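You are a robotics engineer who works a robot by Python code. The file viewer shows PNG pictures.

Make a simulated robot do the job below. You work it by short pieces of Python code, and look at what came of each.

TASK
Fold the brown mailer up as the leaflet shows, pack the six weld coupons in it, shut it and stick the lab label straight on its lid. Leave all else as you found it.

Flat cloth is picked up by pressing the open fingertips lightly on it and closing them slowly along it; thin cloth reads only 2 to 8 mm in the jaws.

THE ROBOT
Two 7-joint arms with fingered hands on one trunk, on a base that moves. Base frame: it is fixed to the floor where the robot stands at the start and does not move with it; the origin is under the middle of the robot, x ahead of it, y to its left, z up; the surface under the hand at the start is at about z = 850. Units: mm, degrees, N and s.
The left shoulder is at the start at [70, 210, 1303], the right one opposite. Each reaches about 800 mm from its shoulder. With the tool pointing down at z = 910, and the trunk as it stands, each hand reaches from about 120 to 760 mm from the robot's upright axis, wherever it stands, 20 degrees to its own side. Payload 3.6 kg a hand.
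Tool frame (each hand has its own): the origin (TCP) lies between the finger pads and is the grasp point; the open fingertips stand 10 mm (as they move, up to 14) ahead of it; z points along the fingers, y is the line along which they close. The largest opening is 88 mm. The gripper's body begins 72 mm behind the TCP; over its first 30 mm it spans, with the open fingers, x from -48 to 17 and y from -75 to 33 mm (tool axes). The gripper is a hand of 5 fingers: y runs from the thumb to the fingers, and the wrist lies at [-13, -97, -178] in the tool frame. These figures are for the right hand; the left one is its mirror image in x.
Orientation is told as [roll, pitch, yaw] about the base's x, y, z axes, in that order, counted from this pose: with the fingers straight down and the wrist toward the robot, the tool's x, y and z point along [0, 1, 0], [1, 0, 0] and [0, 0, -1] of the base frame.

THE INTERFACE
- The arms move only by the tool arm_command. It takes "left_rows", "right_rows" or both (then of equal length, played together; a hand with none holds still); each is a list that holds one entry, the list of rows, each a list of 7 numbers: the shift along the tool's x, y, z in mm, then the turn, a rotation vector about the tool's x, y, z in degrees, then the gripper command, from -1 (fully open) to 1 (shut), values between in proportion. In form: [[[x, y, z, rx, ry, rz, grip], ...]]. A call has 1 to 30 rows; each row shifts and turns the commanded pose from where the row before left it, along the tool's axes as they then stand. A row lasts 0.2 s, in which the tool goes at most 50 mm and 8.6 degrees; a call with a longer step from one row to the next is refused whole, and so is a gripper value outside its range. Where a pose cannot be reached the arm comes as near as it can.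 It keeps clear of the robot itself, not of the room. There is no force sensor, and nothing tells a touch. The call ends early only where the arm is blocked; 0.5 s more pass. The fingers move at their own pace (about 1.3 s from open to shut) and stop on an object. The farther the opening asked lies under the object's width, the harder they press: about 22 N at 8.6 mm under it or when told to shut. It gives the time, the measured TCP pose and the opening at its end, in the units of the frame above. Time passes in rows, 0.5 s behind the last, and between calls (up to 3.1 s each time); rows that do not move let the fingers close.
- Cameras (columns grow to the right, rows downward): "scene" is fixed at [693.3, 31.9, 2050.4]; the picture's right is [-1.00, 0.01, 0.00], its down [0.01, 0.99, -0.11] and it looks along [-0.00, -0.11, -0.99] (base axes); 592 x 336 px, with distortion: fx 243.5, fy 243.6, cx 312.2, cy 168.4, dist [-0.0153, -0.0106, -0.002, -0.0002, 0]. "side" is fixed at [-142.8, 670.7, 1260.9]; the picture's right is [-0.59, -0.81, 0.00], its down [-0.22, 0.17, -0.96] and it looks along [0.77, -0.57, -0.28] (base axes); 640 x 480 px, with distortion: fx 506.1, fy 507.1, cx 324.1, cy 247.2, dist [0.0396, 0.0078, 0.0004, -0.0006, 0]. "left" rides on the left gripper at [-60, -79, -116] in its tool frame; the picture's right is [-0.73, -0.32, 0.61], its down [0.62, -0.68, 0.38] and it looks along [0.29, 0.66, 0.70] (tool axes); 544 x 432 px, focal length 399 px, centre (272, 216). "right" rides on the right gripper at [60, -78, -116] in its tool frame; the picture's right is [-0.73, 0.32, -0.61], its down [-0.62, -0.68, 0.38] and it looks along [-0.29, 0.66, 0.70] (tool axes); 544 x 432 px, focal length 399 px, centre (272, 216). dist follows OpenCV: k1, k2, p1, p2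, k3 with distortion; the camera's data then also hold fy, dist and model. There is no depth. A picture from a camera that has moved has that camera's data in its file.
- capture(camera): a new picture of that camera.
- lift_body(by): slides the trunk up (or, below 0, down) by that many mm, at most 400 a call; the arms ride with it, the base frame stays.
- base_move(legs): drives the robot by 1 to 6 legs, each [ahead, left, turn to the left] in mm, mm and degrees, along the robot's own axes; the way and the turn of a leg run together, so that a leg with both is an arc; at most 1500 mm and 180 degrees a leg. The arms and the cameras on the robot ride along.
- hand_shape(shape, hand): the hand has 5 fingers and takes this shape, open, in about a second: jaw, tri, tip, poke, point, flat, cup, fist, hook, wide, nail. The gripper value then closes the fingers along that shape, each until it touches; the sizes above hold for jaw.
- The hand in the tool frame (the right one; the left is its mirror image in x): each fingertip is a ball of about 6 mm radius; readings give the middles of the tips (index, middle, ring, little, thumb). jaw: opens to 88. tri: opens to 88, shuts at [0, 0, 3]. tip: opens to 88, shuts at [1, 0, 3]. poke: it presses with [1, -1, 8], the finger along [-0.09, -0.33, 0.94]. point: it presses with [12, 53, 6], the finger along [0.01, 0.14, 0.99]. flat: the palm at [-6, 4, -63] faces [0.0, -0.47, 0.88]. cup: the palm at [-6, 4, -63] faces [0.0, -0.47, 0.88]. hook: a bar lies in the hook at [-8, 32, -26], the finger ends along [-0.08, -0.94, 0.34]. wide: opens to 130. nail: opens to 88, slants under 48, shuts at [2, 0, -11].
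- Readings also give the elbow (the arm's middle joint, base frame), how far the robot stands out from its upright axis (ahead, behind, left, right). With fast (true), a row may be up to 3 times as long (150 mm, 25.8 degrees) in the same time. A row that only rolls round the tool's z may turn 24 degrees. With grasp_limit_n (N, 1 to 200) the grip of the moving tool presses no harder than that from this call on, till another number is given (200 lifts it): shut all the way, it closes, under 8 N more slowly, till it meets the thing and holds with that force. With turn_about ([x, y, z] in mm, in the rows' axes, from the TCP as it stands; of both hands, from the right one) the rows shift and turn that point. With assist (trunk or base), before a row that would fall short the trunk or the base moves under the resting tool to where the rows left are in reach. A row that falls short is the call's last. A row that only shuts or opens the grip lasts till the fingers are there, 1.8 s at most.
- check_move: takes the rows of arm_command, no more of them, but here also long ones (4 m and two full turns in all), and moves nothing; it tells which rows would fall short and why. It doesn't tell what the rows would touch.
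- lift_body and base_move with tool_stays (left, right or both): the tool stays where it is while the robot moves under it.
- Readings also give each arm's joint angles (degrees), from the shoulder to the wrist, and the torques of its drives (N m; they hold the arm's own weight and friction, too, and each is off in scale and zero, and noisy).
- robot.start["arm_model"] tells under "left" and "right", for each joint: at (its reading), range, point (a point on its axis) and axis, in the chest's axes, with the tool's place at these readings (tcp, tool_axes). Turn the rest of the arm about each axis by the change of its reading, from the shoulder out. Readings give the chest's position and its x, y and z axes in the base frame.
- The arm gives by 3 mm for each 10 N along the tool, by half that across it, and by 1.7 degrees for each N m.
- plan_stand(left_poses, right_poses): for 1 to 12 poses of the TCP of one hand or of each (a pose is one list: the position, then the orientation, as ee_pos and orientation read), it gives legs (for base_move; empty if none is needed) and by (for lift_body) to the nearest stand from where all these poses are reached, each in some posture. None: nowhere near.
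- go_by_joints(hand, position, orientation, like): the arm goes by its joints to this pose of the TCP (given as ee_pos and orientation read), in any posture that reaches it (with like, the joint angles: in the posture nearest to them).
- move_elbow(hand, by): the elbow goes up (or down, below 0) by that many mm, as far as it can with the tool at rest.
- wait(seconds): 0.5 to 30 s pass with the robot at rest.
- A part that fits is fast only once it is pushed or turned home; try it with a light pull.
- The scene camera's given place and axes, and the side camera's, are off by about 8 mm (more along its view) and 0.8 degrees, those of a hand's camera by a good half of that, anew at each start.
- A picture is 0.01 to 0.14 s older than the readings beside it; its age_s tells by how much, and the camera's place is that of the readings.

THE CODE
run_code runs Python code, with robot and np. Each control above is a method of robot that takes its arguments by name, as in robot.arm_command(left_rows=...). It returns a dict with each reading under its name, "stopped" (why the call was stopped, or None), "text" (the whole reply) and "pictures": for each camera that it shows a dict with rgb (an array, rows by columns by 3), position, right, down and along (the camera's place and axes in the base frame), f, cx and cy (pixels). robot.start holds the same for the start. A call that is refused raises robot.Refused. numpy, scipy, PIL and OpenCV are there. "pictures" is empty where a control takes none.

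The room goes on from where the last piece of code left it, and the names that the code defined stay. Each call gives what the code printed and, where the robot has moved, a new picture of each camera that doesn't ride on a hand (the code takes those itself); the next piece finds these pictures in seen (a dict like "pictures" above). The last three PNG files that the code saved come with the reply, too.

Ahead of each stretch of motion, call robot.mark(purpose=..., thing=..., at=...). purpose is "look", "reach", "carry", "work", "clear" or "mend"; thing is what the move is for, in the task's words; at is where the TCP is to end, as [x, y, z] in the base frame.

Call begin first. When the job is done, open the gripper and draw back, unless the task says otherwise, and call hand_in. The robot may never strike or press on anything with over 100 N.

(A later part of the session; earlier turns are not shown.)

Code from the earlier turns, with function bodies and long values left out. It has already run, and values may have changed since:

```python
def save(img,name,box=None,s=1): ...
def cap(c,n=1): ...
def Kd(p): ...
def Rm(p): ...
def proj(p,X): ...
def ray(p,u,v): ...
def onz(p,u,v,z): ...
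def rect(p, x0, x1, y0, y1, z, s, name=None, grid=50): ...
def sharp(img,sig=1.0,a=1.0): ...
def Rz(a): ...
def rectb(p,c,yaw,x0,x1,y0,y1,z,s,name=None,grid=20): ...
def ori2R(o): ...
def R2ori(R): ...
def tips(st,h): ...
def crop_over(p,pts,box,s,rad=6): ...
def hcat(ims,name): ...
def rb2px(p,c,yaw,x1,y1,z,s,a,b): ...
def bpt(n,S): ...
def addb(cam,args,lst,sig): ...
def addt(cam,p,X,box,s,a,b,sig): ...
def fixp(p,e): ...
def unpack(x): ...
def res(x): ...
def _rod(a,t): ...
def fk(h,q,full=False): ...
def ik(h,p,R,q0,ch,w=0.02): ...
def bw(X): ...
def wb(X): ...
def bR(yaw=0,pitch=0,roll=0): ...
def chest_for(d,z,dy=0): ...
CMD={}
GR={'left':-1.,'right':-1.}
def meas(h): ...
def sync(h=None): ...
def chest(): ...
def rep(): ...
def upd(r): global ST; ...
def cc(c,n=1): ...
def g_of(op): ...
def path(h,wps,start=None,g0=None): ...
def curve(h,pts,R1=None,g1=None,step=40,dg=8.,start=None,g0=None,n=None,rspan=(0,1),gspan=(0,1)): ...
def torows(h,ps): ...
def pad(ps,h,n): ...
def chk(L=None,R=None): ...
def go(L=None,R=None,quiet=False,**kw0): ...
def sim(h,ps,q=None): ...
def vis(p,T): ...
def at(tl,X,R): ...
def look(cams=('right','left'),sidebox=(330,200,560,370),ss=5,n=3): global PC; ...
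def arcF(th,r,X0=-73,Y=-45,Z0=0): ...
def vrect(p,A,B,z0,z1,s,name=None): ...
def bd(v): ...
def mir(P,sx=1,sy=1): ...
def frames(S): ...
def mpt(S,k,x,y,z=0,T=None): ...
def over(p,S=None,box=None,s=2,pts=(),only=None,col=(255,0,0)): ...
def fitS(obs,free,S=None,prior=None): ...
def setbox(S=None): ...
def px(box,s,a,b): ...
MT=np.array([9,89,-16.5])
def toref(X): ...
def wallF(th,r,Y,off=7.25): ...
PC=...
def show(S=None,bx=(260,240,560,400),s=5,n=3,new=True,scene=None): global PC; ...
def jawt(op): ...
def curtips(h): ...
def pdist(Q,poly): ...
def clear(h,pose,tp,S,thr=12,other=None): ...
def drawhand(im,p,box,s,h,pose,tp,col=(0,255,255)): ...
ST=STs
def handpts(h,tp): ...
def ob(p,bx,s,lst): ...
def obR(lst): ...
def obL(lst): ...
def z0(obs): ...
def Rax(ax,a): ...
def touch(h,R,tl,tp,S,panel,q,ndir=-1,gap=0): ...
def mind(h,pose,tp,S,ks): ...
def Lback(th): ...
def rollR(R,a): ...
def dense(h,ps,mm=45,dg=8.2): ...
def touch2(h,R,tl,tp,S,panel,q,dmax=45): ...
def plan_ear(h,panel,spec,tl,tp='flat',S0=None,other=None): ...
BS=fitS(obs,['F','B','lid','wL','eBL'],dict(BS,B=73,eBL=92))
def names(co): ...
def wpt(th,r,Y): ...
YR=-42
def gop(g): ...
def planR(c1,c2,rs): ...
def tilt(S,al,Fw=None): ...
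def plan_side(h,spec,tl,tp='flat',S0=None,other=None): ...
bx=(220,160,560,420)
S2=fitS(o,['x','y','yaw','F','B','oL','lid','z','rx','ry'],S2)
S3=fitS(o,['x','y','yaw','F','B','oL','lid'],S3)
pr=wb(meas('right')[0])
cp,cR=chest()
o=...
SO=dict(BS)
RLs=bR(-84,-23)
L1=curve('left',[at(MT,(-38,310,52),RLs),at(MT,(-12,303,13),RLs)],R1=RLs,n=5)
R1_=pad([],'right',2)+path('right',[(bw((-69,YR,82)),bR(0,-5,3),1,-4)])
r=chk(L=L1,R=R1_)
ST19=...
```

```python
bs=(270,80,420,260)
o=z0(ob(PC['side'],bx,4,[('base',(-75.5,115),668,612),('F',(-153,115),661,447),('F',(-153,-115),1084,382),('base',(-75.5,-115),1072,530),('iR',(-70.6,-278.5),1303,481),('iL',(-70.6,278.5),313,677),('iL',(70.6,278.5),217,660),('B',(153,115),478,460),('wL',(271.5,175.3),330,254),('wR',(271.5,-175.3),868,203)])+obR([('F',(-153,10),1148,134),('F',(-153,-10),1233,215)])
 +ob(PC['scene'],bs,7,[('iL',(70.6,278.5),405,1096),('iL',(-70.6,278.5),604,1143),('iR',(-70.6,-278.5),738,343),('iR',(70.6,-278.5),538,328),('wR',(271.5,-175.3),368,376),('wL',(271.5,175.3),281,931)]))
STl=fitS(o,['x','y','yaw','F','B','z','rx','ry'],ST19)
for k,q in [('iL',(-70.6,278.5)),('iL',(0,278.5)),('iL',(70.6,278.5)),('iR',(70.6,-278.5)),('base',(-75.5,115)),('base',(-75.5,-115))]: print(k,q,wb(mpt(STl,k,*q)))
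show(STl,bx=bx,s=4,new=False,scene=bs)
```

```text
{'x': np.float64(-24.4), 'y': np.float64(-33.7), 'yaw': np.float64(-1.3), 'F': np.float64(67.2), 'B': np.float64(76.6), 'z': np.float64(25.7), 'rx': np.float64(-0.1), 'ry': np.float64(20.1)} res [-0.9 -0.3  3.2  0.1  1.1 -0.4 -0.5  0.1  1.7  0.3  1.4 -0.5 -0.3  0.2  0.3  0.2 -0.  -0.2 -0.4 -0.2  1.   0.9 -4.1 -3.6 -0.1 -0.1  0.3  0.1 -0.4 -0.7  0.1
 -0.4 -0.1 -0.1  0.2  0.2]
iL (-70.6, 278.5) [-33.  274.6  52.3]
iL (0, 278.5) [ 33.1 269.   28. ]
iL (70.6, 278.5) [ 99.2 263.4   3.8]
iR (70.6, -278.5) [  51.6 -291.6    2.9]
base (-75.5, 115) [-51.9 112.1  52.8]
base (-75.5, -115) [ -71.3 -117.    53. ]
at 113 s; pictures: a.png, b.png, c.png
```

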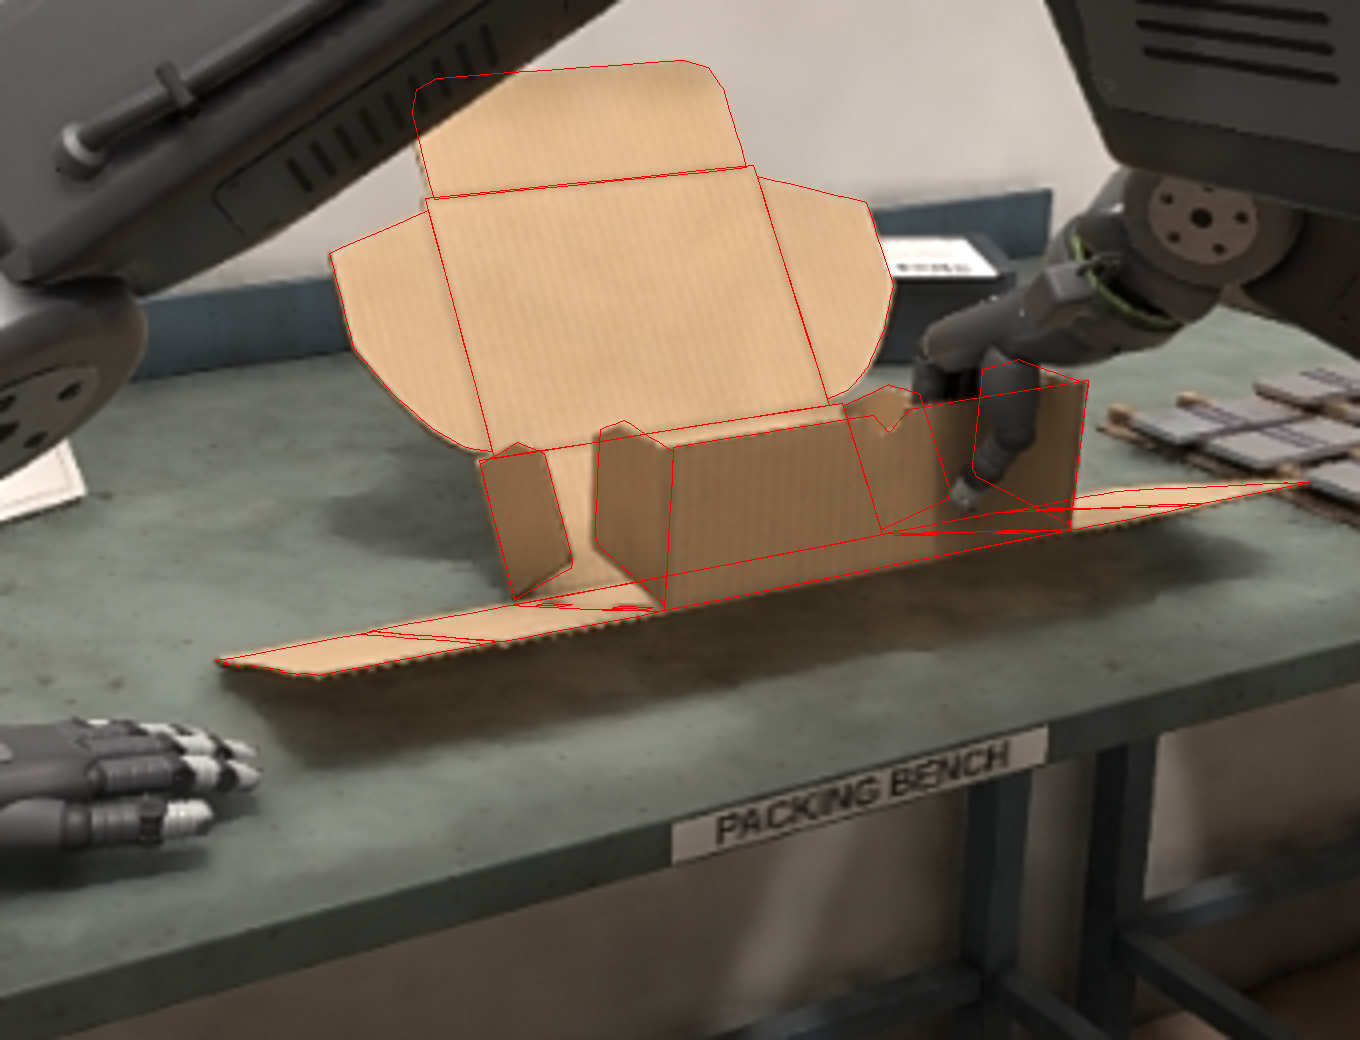

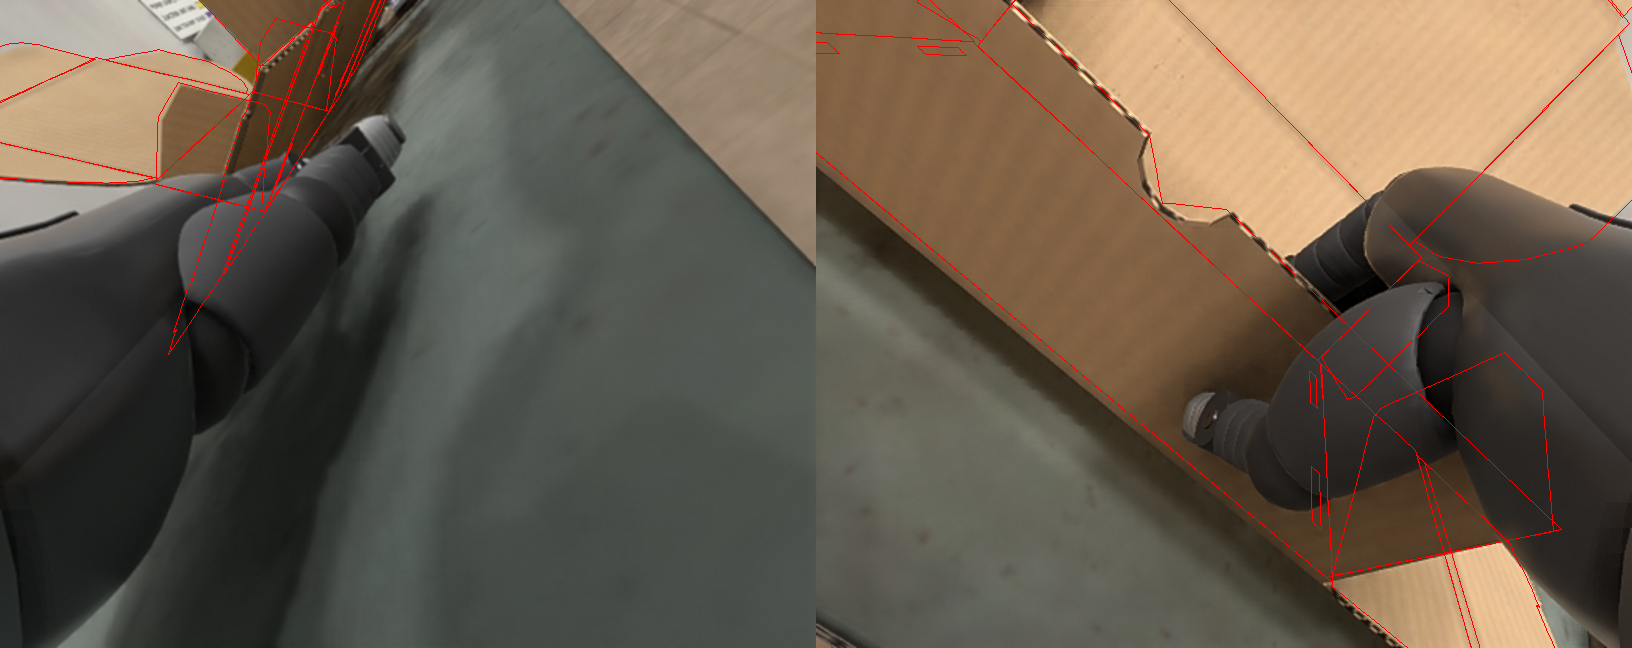

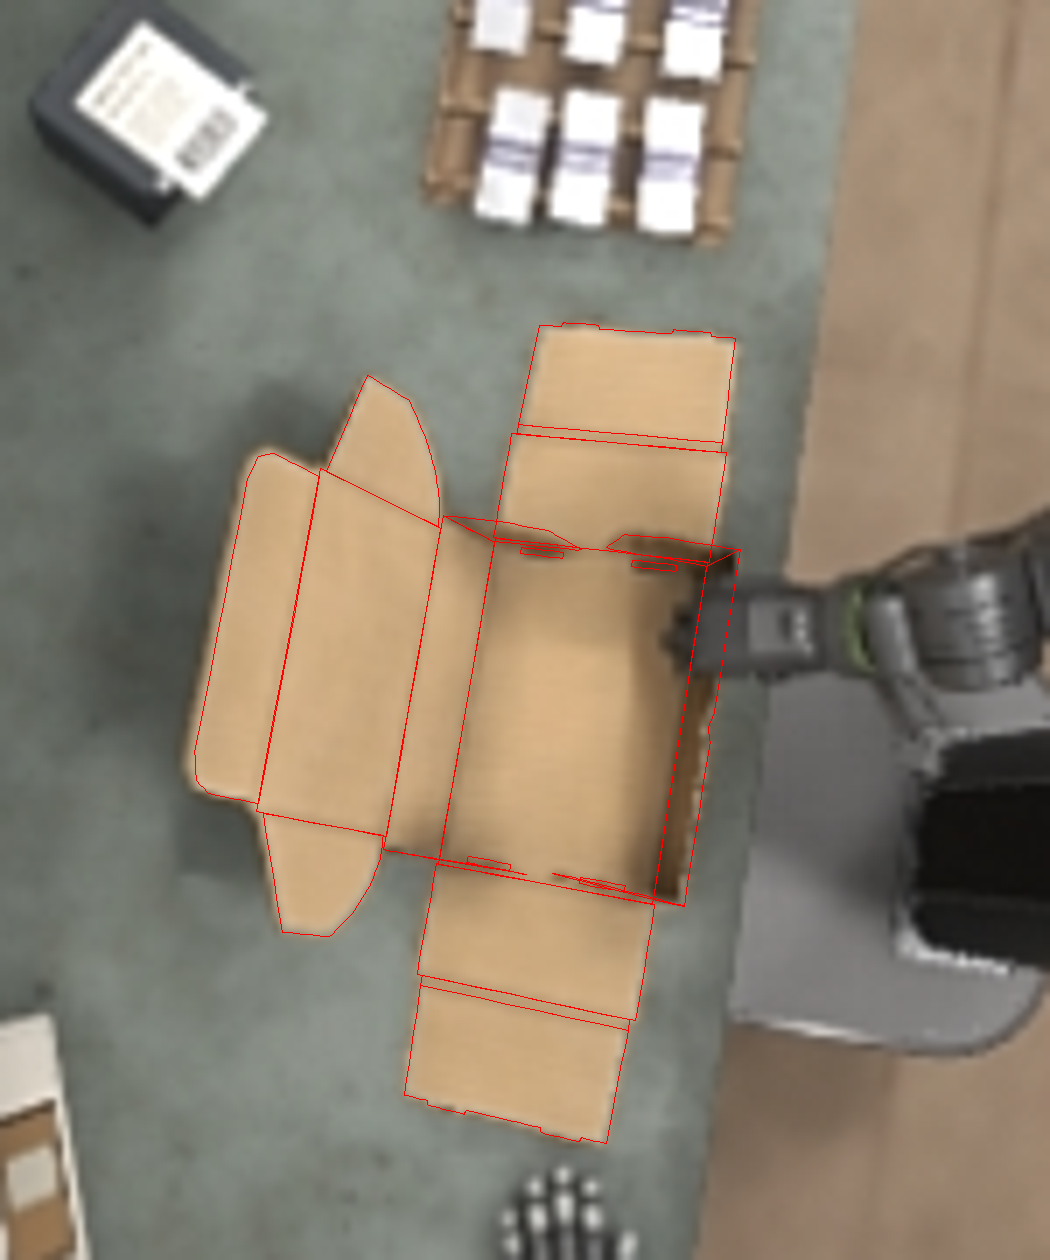

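```python
RLs=bR(-85,-23)
L2=path('left',[(at(MT,(0,272,11),RLs),RLs,-1,-2),(at(MT,(5,248,11),RLs),RLs,-1,-1),(at(MT,(7,245,11),RLs),RLs,-1,-2),(at(MT,(14,243,11),RLs),RLs,-1,-4)])
for p,R,g in L2[:4]: print(wb(p+R@MT),clear('left',(p,R),'flat',STl,12))
hold=(bw((-75.5,YR,26)),bR(3,7,-1))
Rall=pad([],'right',3)+path('right',[(bw((-72,YR,54)),bR(1.5,0,1),1,-2),(bw((-74.5,YR,36)),bR(3,6,-1),1,-2),(hold[0],hold[1],1,-2)])
r=chk(L=L2,R=Rall)
if 'every row' in r['text']:
    robot.mark(purpose='work',thing='left side wall of the mailer',at=list(L2[-1][0]))
    go(L=L2,R=Rall)
    print(wb(tips(ST,'left')).round()); print(wb(tips(ST,'right')).round())
    S2=dict(BS); S2.update(x=-24,y=-32,yaw=0,F=82,oL=8,B=76)
    show(S2,bx=bx,s=4,scene=bs)
```

```text
[ -6.  287.5  12. ] table:little2 6,ring2 7,middle2 7
[ -0. 272.  11.] table:little2 5,ring2 6,middle2 6
[  5. 248.  11.] iL:ring1 3,ring2 3,middle1 11 | table:little2 5,ring2 6,middle2 6
[  6.  246.5  11. ] iL:ring1 2,ring2 2,little2 10 | table:little2 5,ring2 6,middle2 6
9 rows: every row is in reach
left fingertips at the last pose, as now bent (base frame): [[526.0, 215.0, 862.0], [545.0, 206.0, 861.0], [563.0, 213.0, 862.0], [583.0, 233.0, 864.0], [504.0, 254.0, 867.0]]
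right fingertips at the last pose, as now bent (base frame): [[428.0, -65.0, 876.0], [427.0, -78.0, 876.0], [425.0, -92.0, 877.0], [426.0, -103.0, 888.0], [419.0, -67.0, 879.0]]
left box [ -1.4 316.4 -39. ] ori [  0.  -23.  -85.1] open 0.0 err [ 0.1 -1.  -0. ] [-0.  -0.  -0.1] q [  19.   56.  -54.   64.  140.  -63. -121.]
right box [-76.5 -43.9  30.4] ori [-0.7  6.8  3.2] open 6.5 err [-1.  -1.9  4.4] [ 0.3 -0.2  0.1] q [-18.   0. -29. 125. -18. -80.  17.]
t 115.1 stopped None
[[ -6. 250.  12.]
 [ 15. 241.  11.]
 [ 32. 251.  12.]
 [ 49. 274.  13.]
 [-33. 285.  17.]]
[[-71. -41.  27.]
 [-70. -53.  28.]
 [-71. -68.  29.]
 [-69. -78.  42.]
 [-81. -43.  31.]]
at 115 s; pictures: scene, side, a.png, b.png, c.png
```

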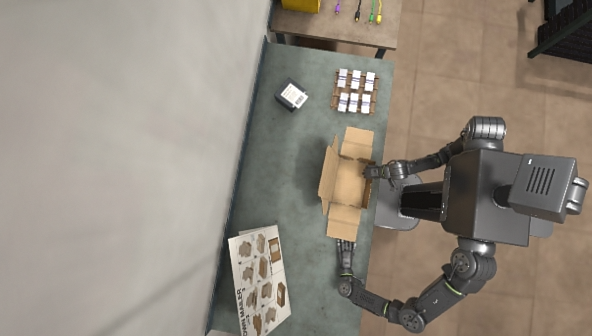

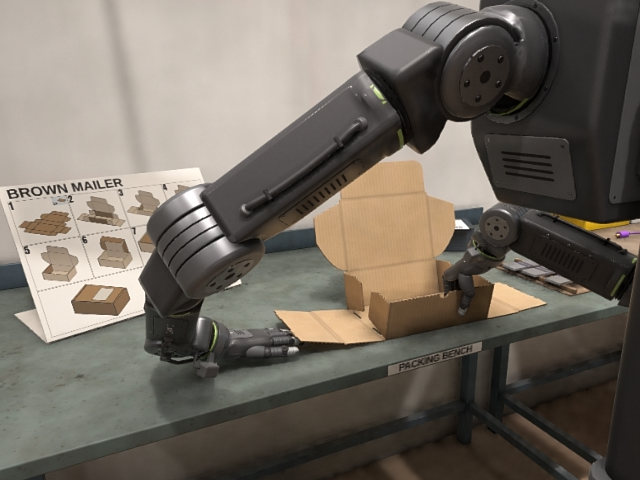

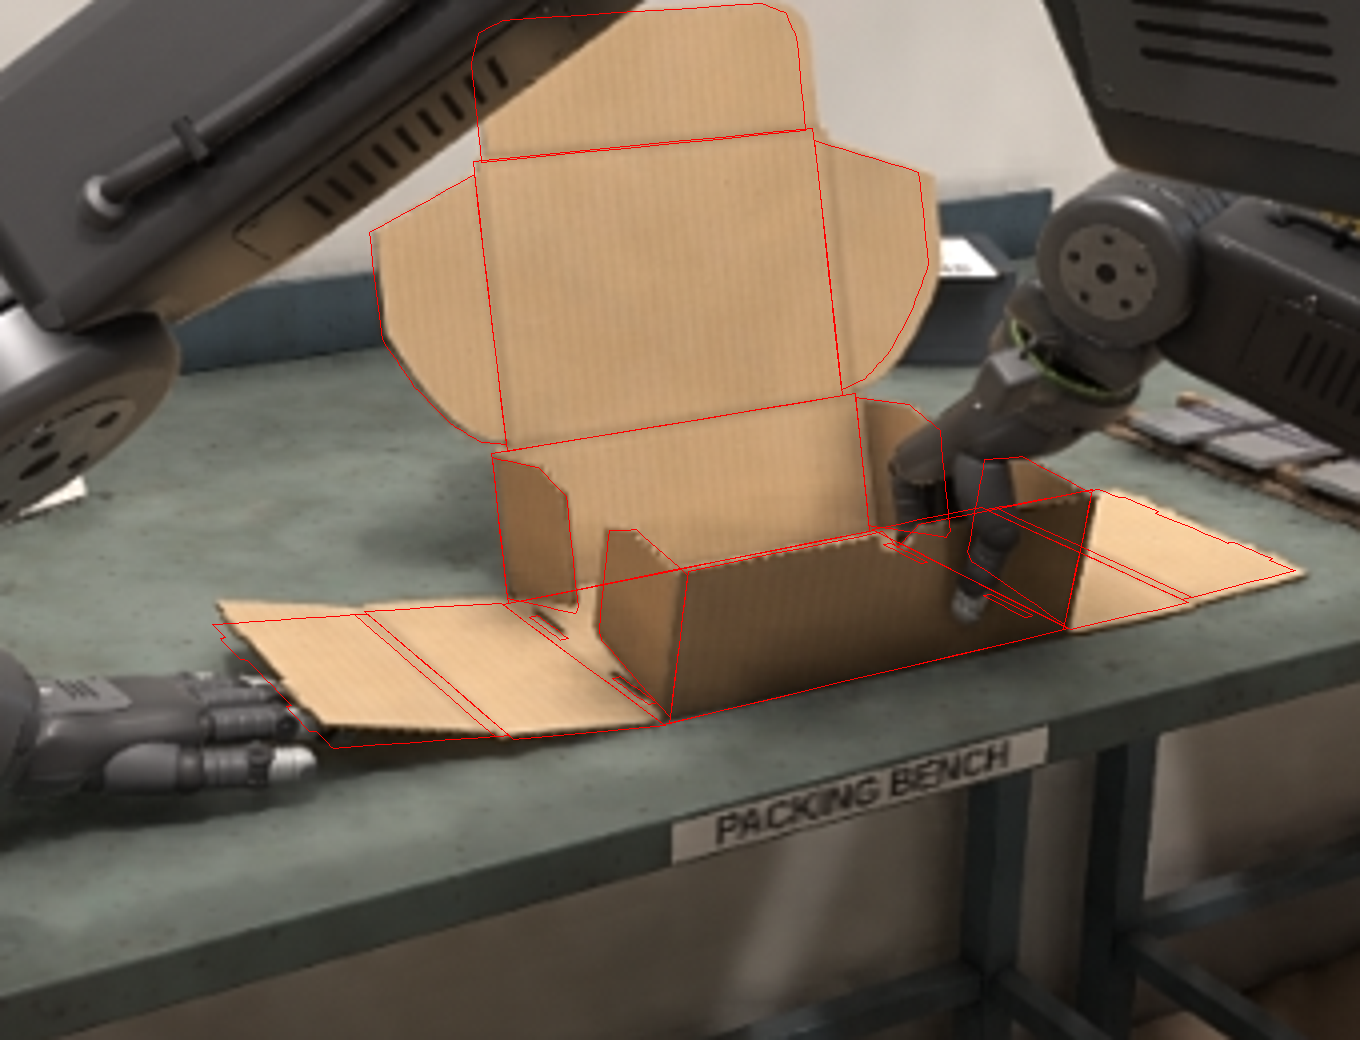

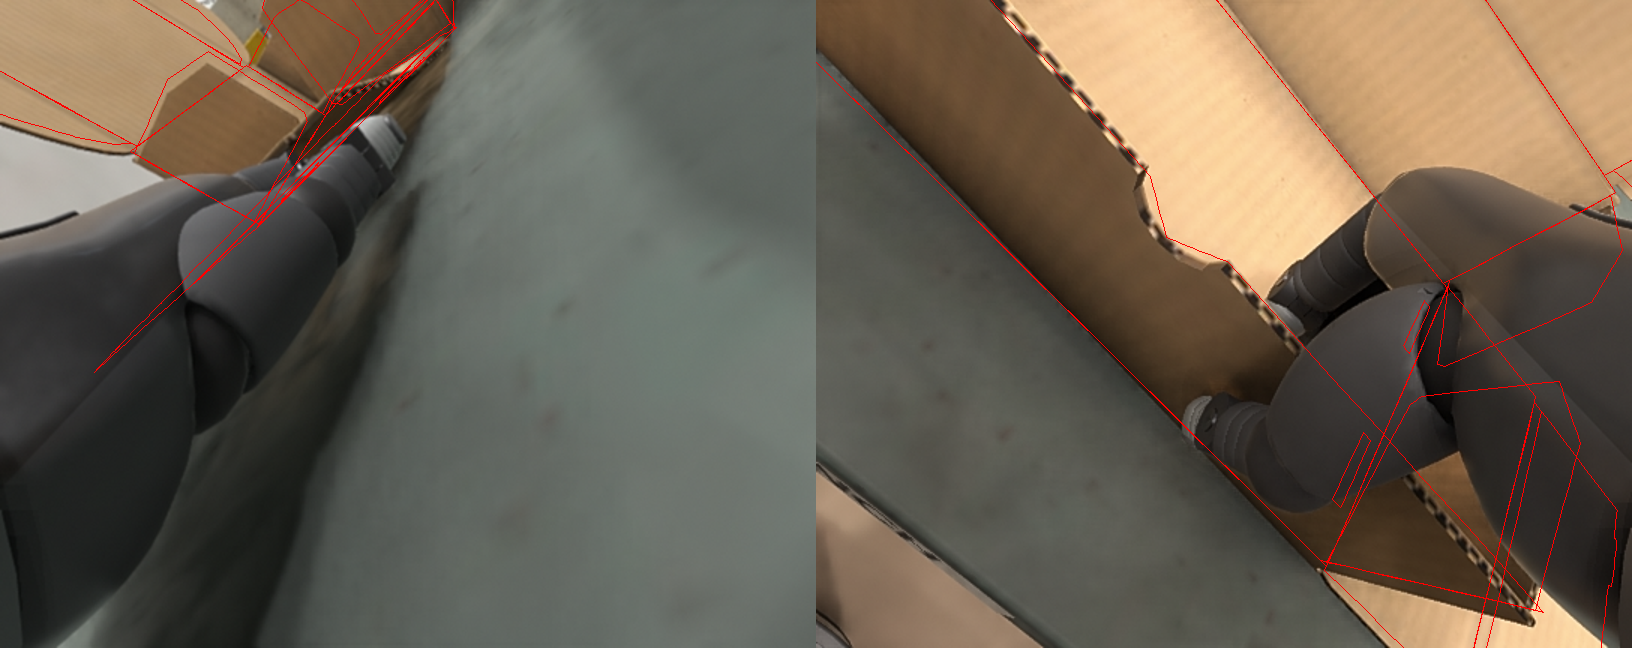

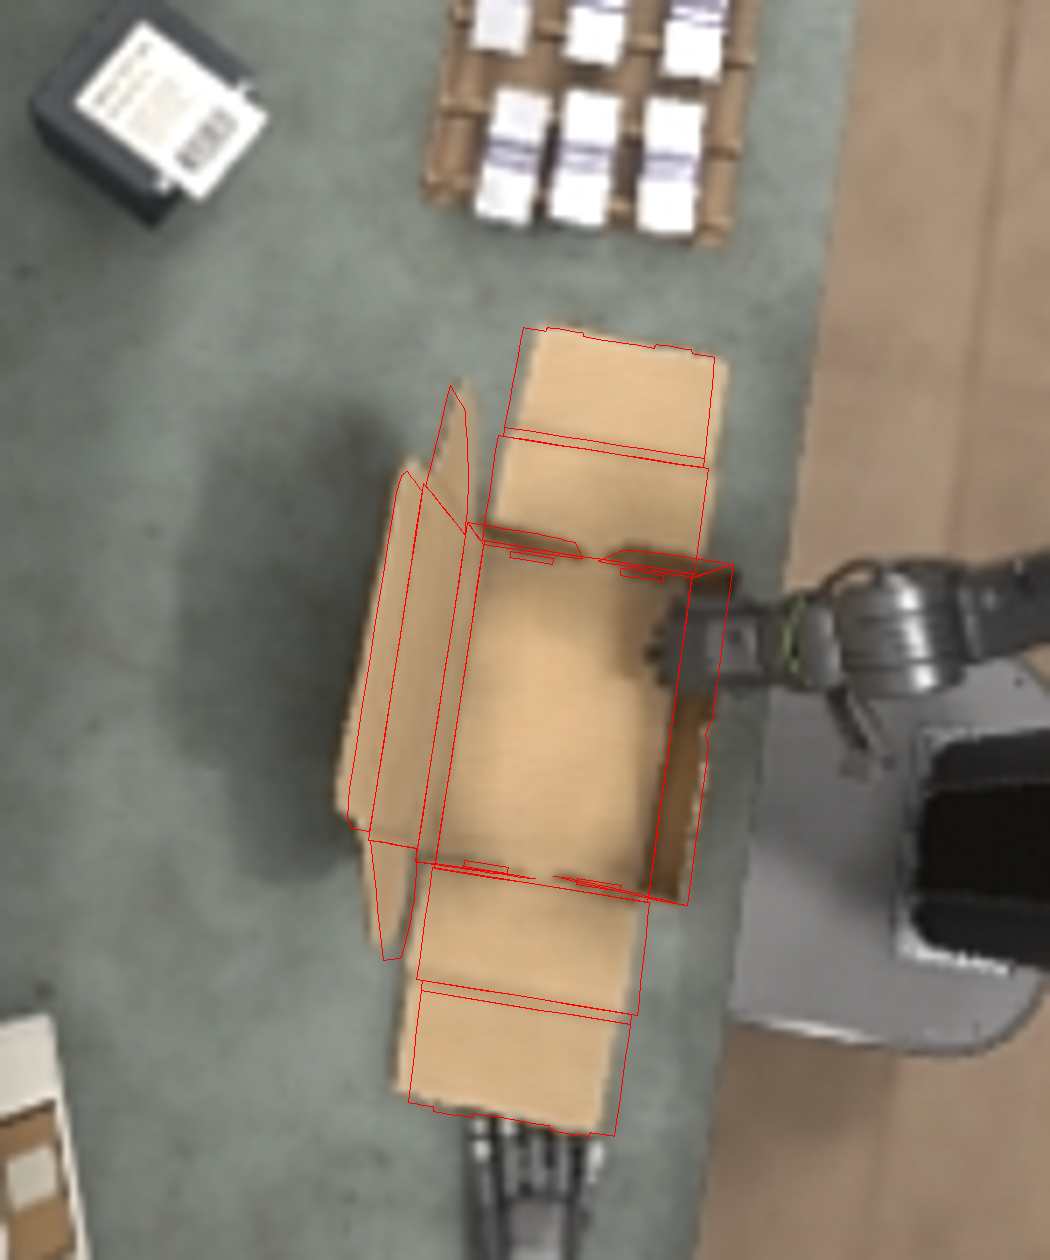

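```python
o=z0(ob(PC['side'],bx,4,[('base',(-75.5,115),667,720),('F',(-153,115),679,572),('F',(-153,-115),1097,496),('base',(-75.5,-115),1070,630),('iR',(-70.6,-278.5),1307,573),('iL',(-70.6,278.5),325,727),('iL',(70.6,278.5),219,602),('B',(153,115),497,450),('wL',(271.5,175.3),376,229),('wR',(271.5,-175.3),935,174),('oL',(-77,196),492,735)])+obR([('F',(-153,10),1143,170),('F',(-153,-10),1226,264),('F',(-153,-115),1529,622),('base',(-75.5,-115),1322,572)])
 +ob(PC['scene'],bs,7,[('iL',(70.6,278.5),393,1090),('iL',(-70.6,278.5),599,1134),('iR',(-70.6,-278.5),729,362),('iR',(70.6,-278.5),536,327)]))
S2=fitS(o,['x','y','yaw','F','B','oL','iL'],S2)
BS.update(S2); setbox(); rep(); print(wb(tips(ST,'left')).round())
spec=[(22,0,82,-25,-22,250),(33,0,83,-28,-22,250),(44,0,84,-31,-20,251),(55,0,85,-34,-18,253),(66,0,86,-37,-15,256),(76,0,87,-40,-12,259),(84,0,88,-43,-10,261)]
D_=plan_side('left',spec,MT,other=(hold,'shut'))
Lall=dense('left',D_)
pr=wb(CMD['right'][0]); print(pr)
hold=(bw(pr+[4.5,0,-1]),CMD['right'][1])
Rall=path('right',[(hold[0],hold[1],1,-3)])
r=chk(L=Lall,R=Rall)
```

```text
{'x': np.float64(-23.7), 'y': np.float64(-33.7), 'yaw': np.float64(-1.9), 'F': np.float64(81.6), 'B': np.float64(76.5), 'oL': np.float64(7.1), 'iL': np.float64(6.6)} res [-0.9 -0.1  0.6 -0.8 -0.  -0.8 -0.7  0.7  0.2  0.9  0.1 -0.4 -0.7  0.4 -0.   0.1 -0.1  0.1  0.  -0.4  3.2  0.2  2.3  0.6 -2.6 -3.4  5.7  2.4 -4.4 -2.5  0.6
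  0.5  0.5  0.1 -0.3 -0.2 -0.  -0.4]
left box [-41.9 322.5 -39. ] ori [  0.  -23.  -79.7] open 0.0 err [ 0.2 -1.  -0. ] [-0.  -0.  -0.1] q [  19.   56.  -54.   64.  140.  -63. -121.]
right box [-82.5 -43.4  30.4] ori [-0.7  6.8  8.6] open 6.5 err [-0.8 -2.   4.4] [ 0.3 -0.2  0.1] q [-18.   0. -29. 125. -18. -80.  17.]
t 115.1 stopped None
[[-40. 256.  12.]
 [-18. 249.  11.]
 [ -3. 261.  12.]
 [ 12. 285.  13.]
 [-70. 288.  17.]]
22 0 middle2 8.0 [-23. 250.  -7.] [-22.  243.4  43.3] [  19.   59.  -52.   69.  140.  -65. -118.] 0.0 iL:middle2 -0,index1 0,index2 0
33 0 middle2 8.0 [-23. 251.  -7.] [-22.  233.1  66.4] [  18.   59.  -50.   72.  141.  -66. -117.] 0.1 iL:middle2 -0,index2 4,ring2 6
44 0 middle2 7.5 [-21. 252.  -7.] [-20.  218.9  88.2] [  18.   59.  -48.   75.  141.  -67. -115.] 0.1 iL:middle2 -0,index2 5
55 0 middle2 7.5 [-19. 254.  -7.] [-18.  201.6 107.5] [  18.   58.  -46.   78.  142.  -67. -113.] 0.1 iL:middle2 -0,index2 7
66 0 middle2 7.0 [-16. 257.  -7.] [-15.  180.5 124.5] [  18.   57.  -45.   80.  142.  -67. -111.] 0.1 iL:middle2 -0
76 0 middle2 7.0 [-13. 260.  -7.] [-12.  158.9 136.4] [  18.   54.  -44.   81.  142.  -67. -110.] 0.1 iL:middle2 -0
84 0 middle2 7.0 [-11. 262.  -7.] [-10.  139.9 142.7] [  18.   51.  -44.   81.  141.  -68. -110.] 0.1 iL:middle2 -0
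[-81.7 -41.4  26. ]
7 rows: every row is in reach
left fingertips at the last pose, as now bent (base frame): [[514.0, 108.0, 991.0], [532.0, 95.0, 994.0], [550.0, 100.0, 991.0], [572.0, 116.0, 986.0], [497.0, 148.0, 982.0]]
right fingertips at the last pose, as now bent (base frame): [[433.0, -68.0, 874.0], [431.0, -79.0, 875.0], [428.0, -93.0, 876.0], [429.0, -104.0, 888.0], [422.0, -68.0, 878.0]]
at 115 s; pictures: scene, side
```

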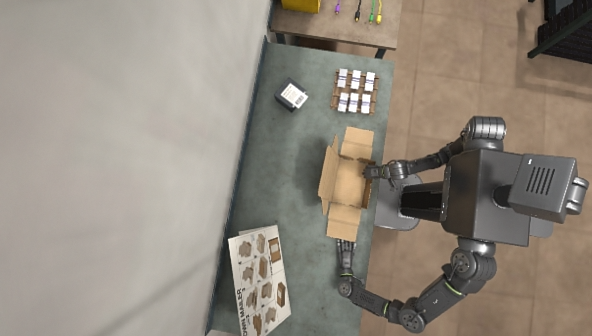

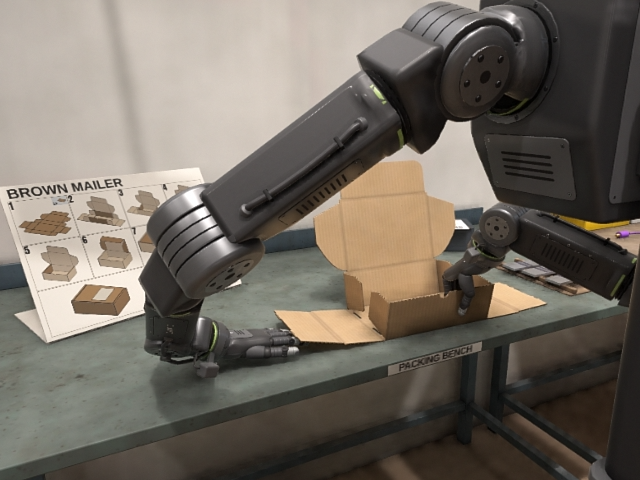

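```python
spec=[(22,4,82,-25,-22,240),(32,5,83,-27,-22,236),(43,5,84,-30,-20,236),(54,5,85,-33,-18,238),(65,5,86,-37,-15,242),(76,5,87,-41,-12,248)]
D_=plan_side('left',spec,MT,other=(hold,'shut'))
Lall=dense('left',D_)
r=chk(L=Lall,R=Rall)
if 'every row' in r['text']:
    robot.mark(purpose='work',thing='left side wall of the mailer',at=list(Lall[-1][0]))
    go(L=Lall,R=Rall)
    BS.update(oL=76,sL=2.5,iL=2.5,F=89)
    show(BS,bx=bx,s=4,scene=bs)
```

```text
22 4 middle2 8.0 [-23. 240.  -7.] [-22.  233.5  42.3] [  19.   58.  -52.   71.  139.  -63. -117.] 0.0 iL:middle2 -0,index1 2,index2 2
32 5 middle2 8.0 [-23. 237.  -7.] [-22.  221.1  60. ] [  18.   59.  -50.   74.  139.  -64. -116.] 0.0 iL:middle2 -0,index2 4,ring2 6
43 5 middle2 7.5 [-21. 237.  -7.] [-20.  207.6  78.9] [  18.   58.  -48.   76.  140.  -65. -114.] 0.1 iL:middle2 -0,index2 6
54 5 middle2 7.5 [-19. 239.  -7.] [-18.  192.2  96.3] [  18.   57.  -47.   78.  140.  -66. -113.] 0.1 iL:middle2 -0
65 5 middle2 7.0 [-16. 243.  -7.] [-15.  173.6 112.7] [  18.   55.  -46.   79.  141.  -67. -112.] 0.1 iL:middle2 -0
76 5 middle2 7.0 [-13. 249.  -7.] [-12.  152.2 127.1] [  18.   52.  -45.   79.  141.  -68. -111.] 0.1 iL:middle2 -0
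6 rows: every row is in reach
left fingertips at the last pose, as now bent (base frame): [[514.0, 120.0, 976.0], [532.0, 107.0, 978.0], [551.0, 112.0, 975.0], [573.0, 129.0, 971.0], [497.0, 160.0, 968.0]]
right fingertips at the last pose, as now bent (base frame): [[433.0, -68.0, 874.0], [431.0, -79.0, 875.0], [428.0, -93.0, 876.0], [429.0, -104.0, 888.0], [422.0, -68.0, 878.0]]
left box [-24.8 206.7  56.8] ori [  0.2 -41.  -87.2] open 0.0 err [-0.9 -1.3  0.5] [ 0.  -0.2 -0.1] q [  21.   54.  -51.   80.  146.  -66. -115.]
right box [-76.3 -45.   30.4] ori [-0.8  6.8  8.1] open 6.1 err [ 1.  -3.6  5.4] [ 0.2 -0.2 -0.3] q [-17.   0. -28. 124. -18. -80.  17.]
t 117.0 stopped None
at 117 s; pictures: scene, side, a.png, b.png, c.png
```

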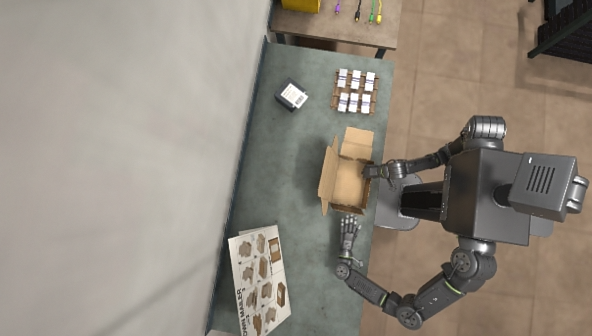

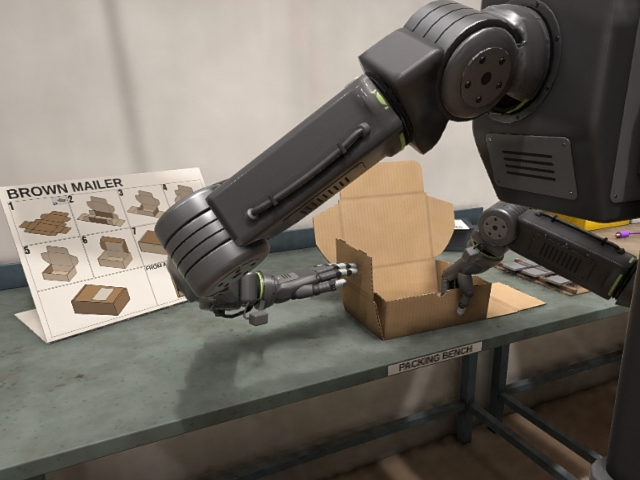

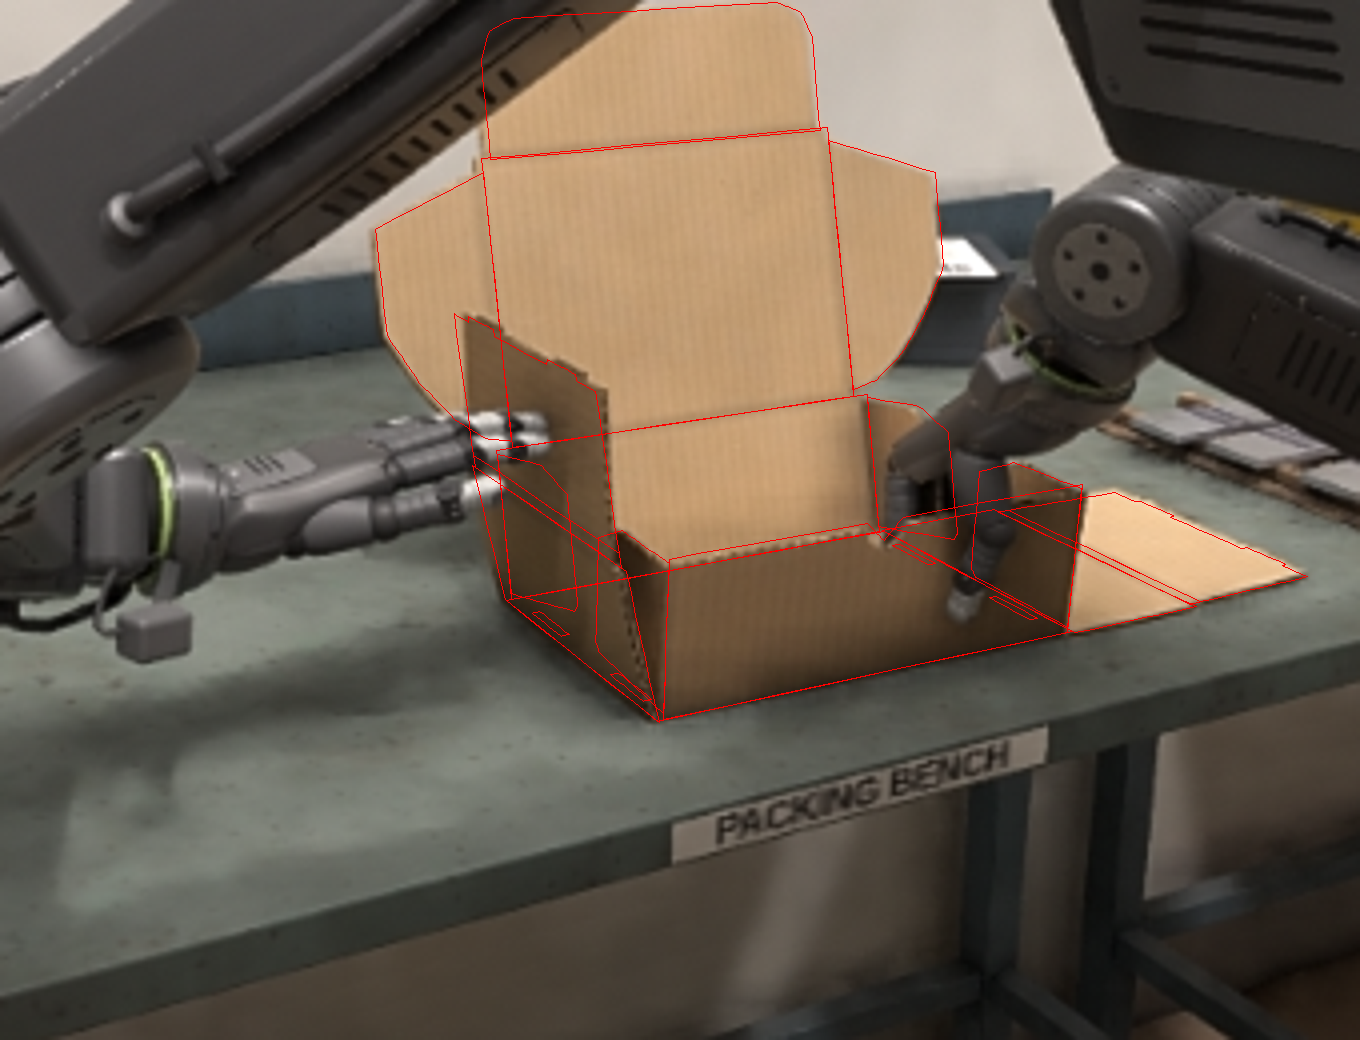

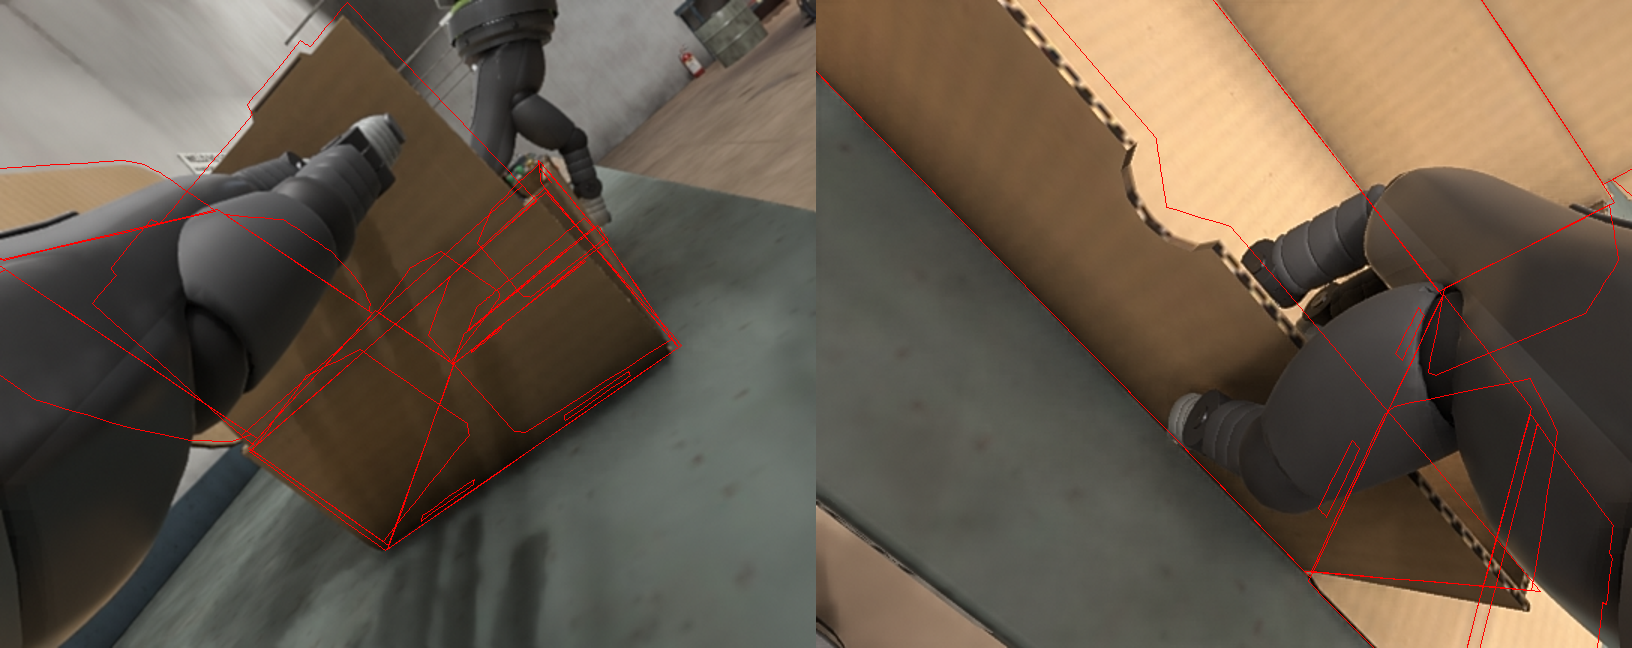

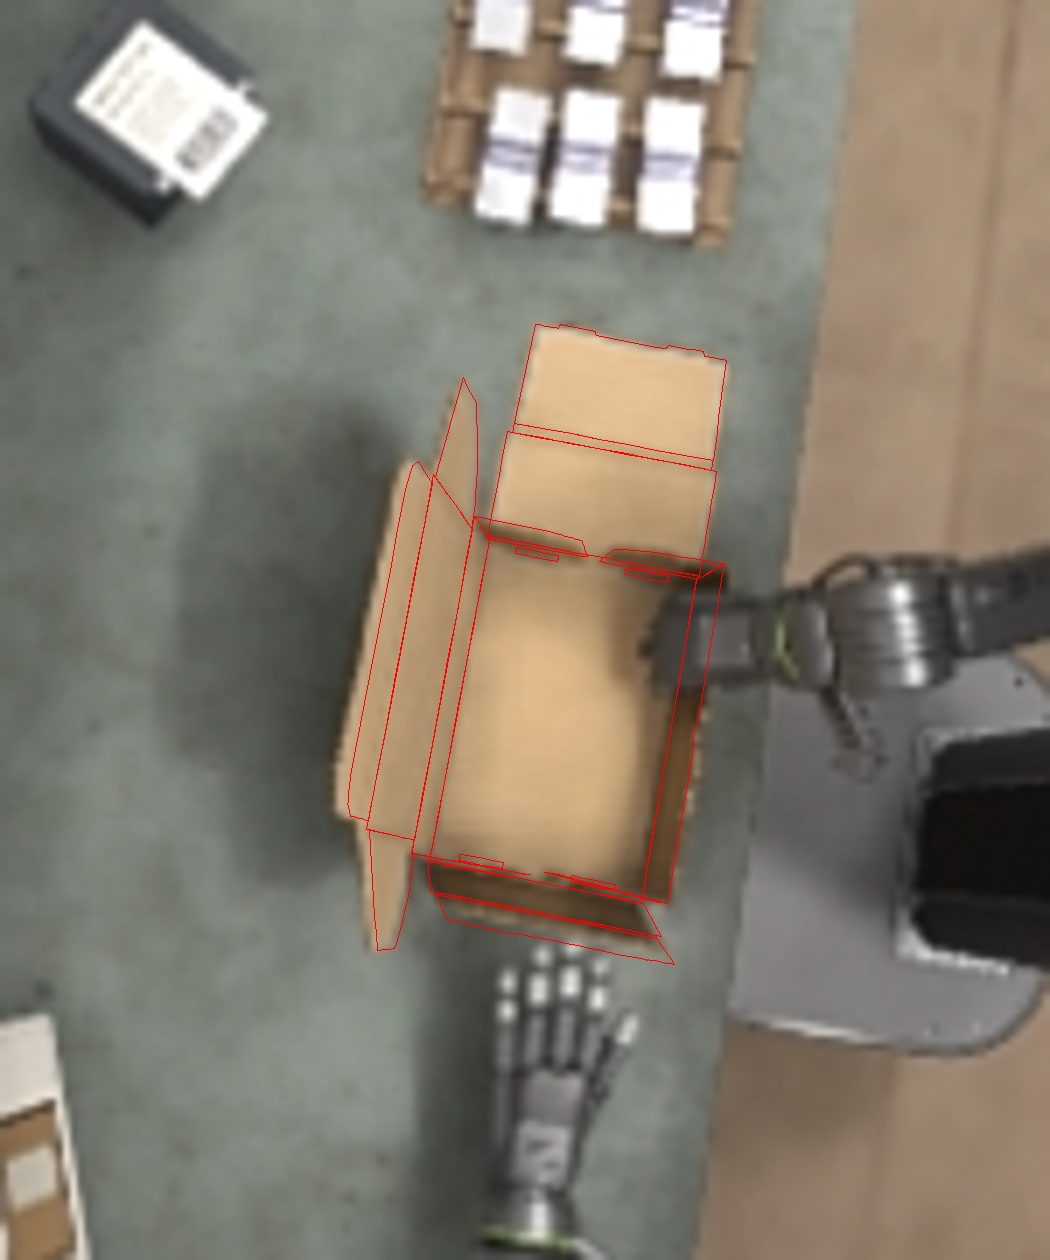

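```python
BS['F']=86.5
def plan_roll(h,spec,X=-12,other=None,S0=None,ya=90):
    q=np.array(ST[h+'_joint angles']); out=[]; sg=1 if h=='left' else -1; s_='L' if h=='left' else 'R'
    for ph,th,r,tb,n in spec:
        S=dict(S0 or BS); S['o'+s_]=ph; S['s'+s_]=th/2; S['i'+s_]=th/2
        if th>60: S['B']=89
        Pf=wb(mpt(S,'i'+s_,0,(203+r)*sg,-7.25)); Pf=np.array([Pf[1]*sg,Pf[2]])
        if tb[0]=='p': Pt=Pf+tb[2]*np.array([np.cos(np.radians(tb[1])),np.sin(np.radians(tb[1]))])
        else: Pt=np.array(tb[1:],float)
        d=Pt-Pf; D=np.linalg.norm(d); pi=np.degrees(np.arctan2(d[1],d[0])); op=min(88,(D-13)*88/87)
        R=bR(-ya*sg,pi); M=(Pf+Pt)/2; p=at((0,0,2),(X,M[0]*sg,M[1]),R)
        for w in(.2,.05): q,e,mg=ik(h,p,R,q,chest(),w)
        out.append((p,R,g_of(op),-n))
        print(ph,th,'Pf',Pf.round(),'Pt',Pt.round(),'pitch %.0f op %.0f'%(pi,op),q.round(),round(e,1),clear(h,(p,R),jawt(op),S,6,other))
    return out
spec=[(72,5,52,('p',-42,92),2),(88,8,55,('p',-44,88),1),(90,25,56,('p',-45,86),1),(90,46,56,('p',-44,85),1),(90,68,56,('t',127,61),1),(90,90,55,('t',125.3,55),2),(90,112,53,('t',125.3,47),2),(90,135,50,('t',125.3,38),2),(90,158,49,('t',125.3,31),2),(90,178,49,('t',125.3,30),2)]
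W_=plan_roll('left',spec,other=(meas('right'),curtips('right')))
Lall=path('left',W_,g0=-1)
r=chk(L=Lall)
```

```text
72 5 Pf [163. 131.] Pt [231.  70.] pitch -42 op 80 [  24.   54.  -47.   83.  143.  -69. -106.] 0.1 iL:middle2 -0,middle1 1,index2 1
88 8 Pf [122. 142.] Pt [185.  81.] pitch -44 op 76 [  22.   50.  -44.   88.  139.  -65. -102.] 0.0 iL:middle2 -1,index2 0,ring2 2
90 25 Pf [ 99. 140.] Pt [160.  79.] pitch -45 op 74 [  20.   47.  -42.   89.  136.  -63. -100.] 0.0 iL:middle2 -1,index2 0,ring2 2
90 46 Pf [ 80. 130.] Pt [141.  71.] pitch -44 op 73 [ 20.  44. -42.  89. 132. -62. -98.] 0.0 iL:middle2 -1,index2 -0,ring2 2
90 68 Pf [ 65. 113.] Pt [127.  61.] pitch -40 op 69 [ 21.  42. -44.  90. 126. -59. -94.] 0.0 oL:thumb2 2 | iL:middle2 -1,index2 -0,ring2 2
90 90 Pf [58. 91.] Pt [125.  55.] pitch -28 op 64 [ 26.  44. -51.  95. 113. -53. -82.] 0.0 oL:thumb2 0 | iL:middle2 -1,index2 -1,ring2 2
90 112 Pf [60. 70.] Pt [125.  47.] pitch -20 op 57 [ 30.  45. -56.  97. 103. -51. -72.] 0.0 oL:thumb2 0 | iL:middle2 -1,index2 -1,ring2 1
90 135 Pf [71. 52.] Pt [125.  38.] pitch -14 op 43 [ 33.  45. -60.  98.  97. -51. -67.] 0.0 oL:thumb2 0 | iL:index2 -1,middle2 -1,ring2 1
90 158 Pf [86. 38.] Pt [125.  31.] pitch -10 op 27 [ 35.  45. -64.  97.  93. -50. -64.] 0.0 oL:thumb2 0 | iL:index2 -1,middle2 -1,ring2 0
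90 178 Pf [102.  31.] Pt [125.  30.] pitch -2 op 10 [ 40.  45. -69. 100.  84. -53. -53.] 0.0 eFL:middle2 1,index2 1 | eBL:ring2 4,little2 6 | oL:thumb2 0 | iL:index2 -1,middle2 -0,ring2 -0
16 rows: every row is in reach
left fingertips at the last pose, as now bent (base frame): [[497.0, -6.0, 906.0], [514.0, -18.0, 902.0], [533.0, -15.0, 905.0], [555.0, -1.0, 915.0], [480.0, 31.0, 924.0]]
at 117 s; pictures: scene, side
```

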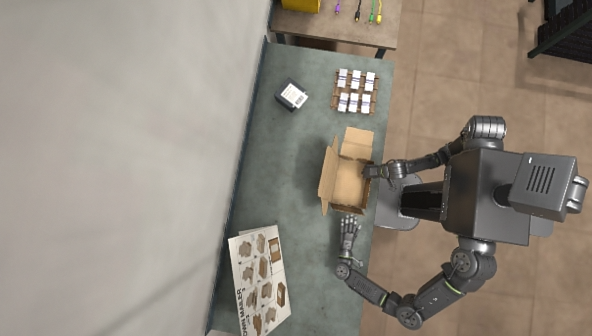

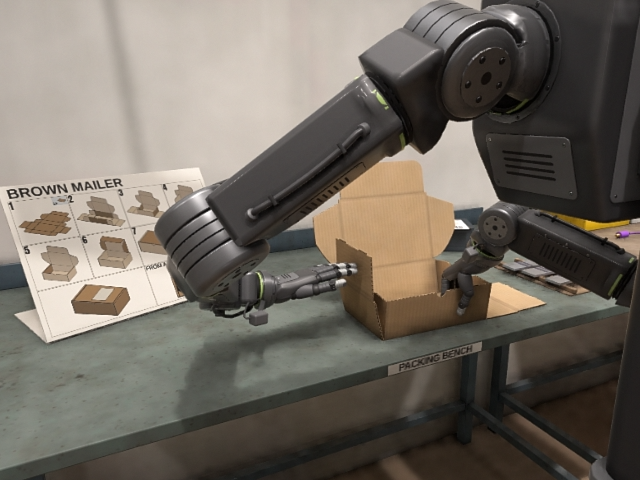

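```python
W_[0]=(*W_[0][:3],-3)
robot.mark(purpose='work',thing='left inner panel of the mailer',at=list(W_[5][0]))
upd(robot.hand_shape(shape='jaw',hand='left')); GR['left']=-1
print(ST['left_fingertips'],ST['t'])
Lall=pad([],'left',1)+path('left',W_[:6],g0=-1)
Rall=path('right',[(CMD['right'][0]+bd((1.8,0,0)),None,1,-3)])
go(L=Lall,R=Rall,grasp_limit_n=200)
print(wb(tips(ST,'left')).round())
BS.update(oL=90,sL=45,iL=45,F=89,B=82)
show(BS,bx=bx,s=4,scene=bs)
```

```text
[[-5.6, 51.9, 1.1], [8.7, 53.8, 3.0], [24.2, 55.7, -1.0], [37.8, 52.5, -18.5], [-8.8, -43.9, 2.4]] 117.9
left box [-10.   92.1  77.3] ori [  0.3 -28.7 -90.2] open 62.8 err [ 2.  -0.5  2.3] [-0.2 -0.3 -0. ] q [ 36.  49. -66.  96. 125. -45. -88.]
right box [-75.7 -44.6  29.3] ori [-0.8  6.8  8.4] open 6.0 err [-0.3 -3.2  4.3] [ 0.2 -0.2 -0. ] q [-17.   0. -28. 124. -18. -80.  17.]
t 120.8 stopped None
[[-15.  56.  93.]
 [ -1.  57.  93.]
 [ 13.  58.  96.]
 [ 26.  64. 107.]
 [-10. 125.  56.]]
at 121 s; pictures: scene, side, a.png, b.png, c.png
```

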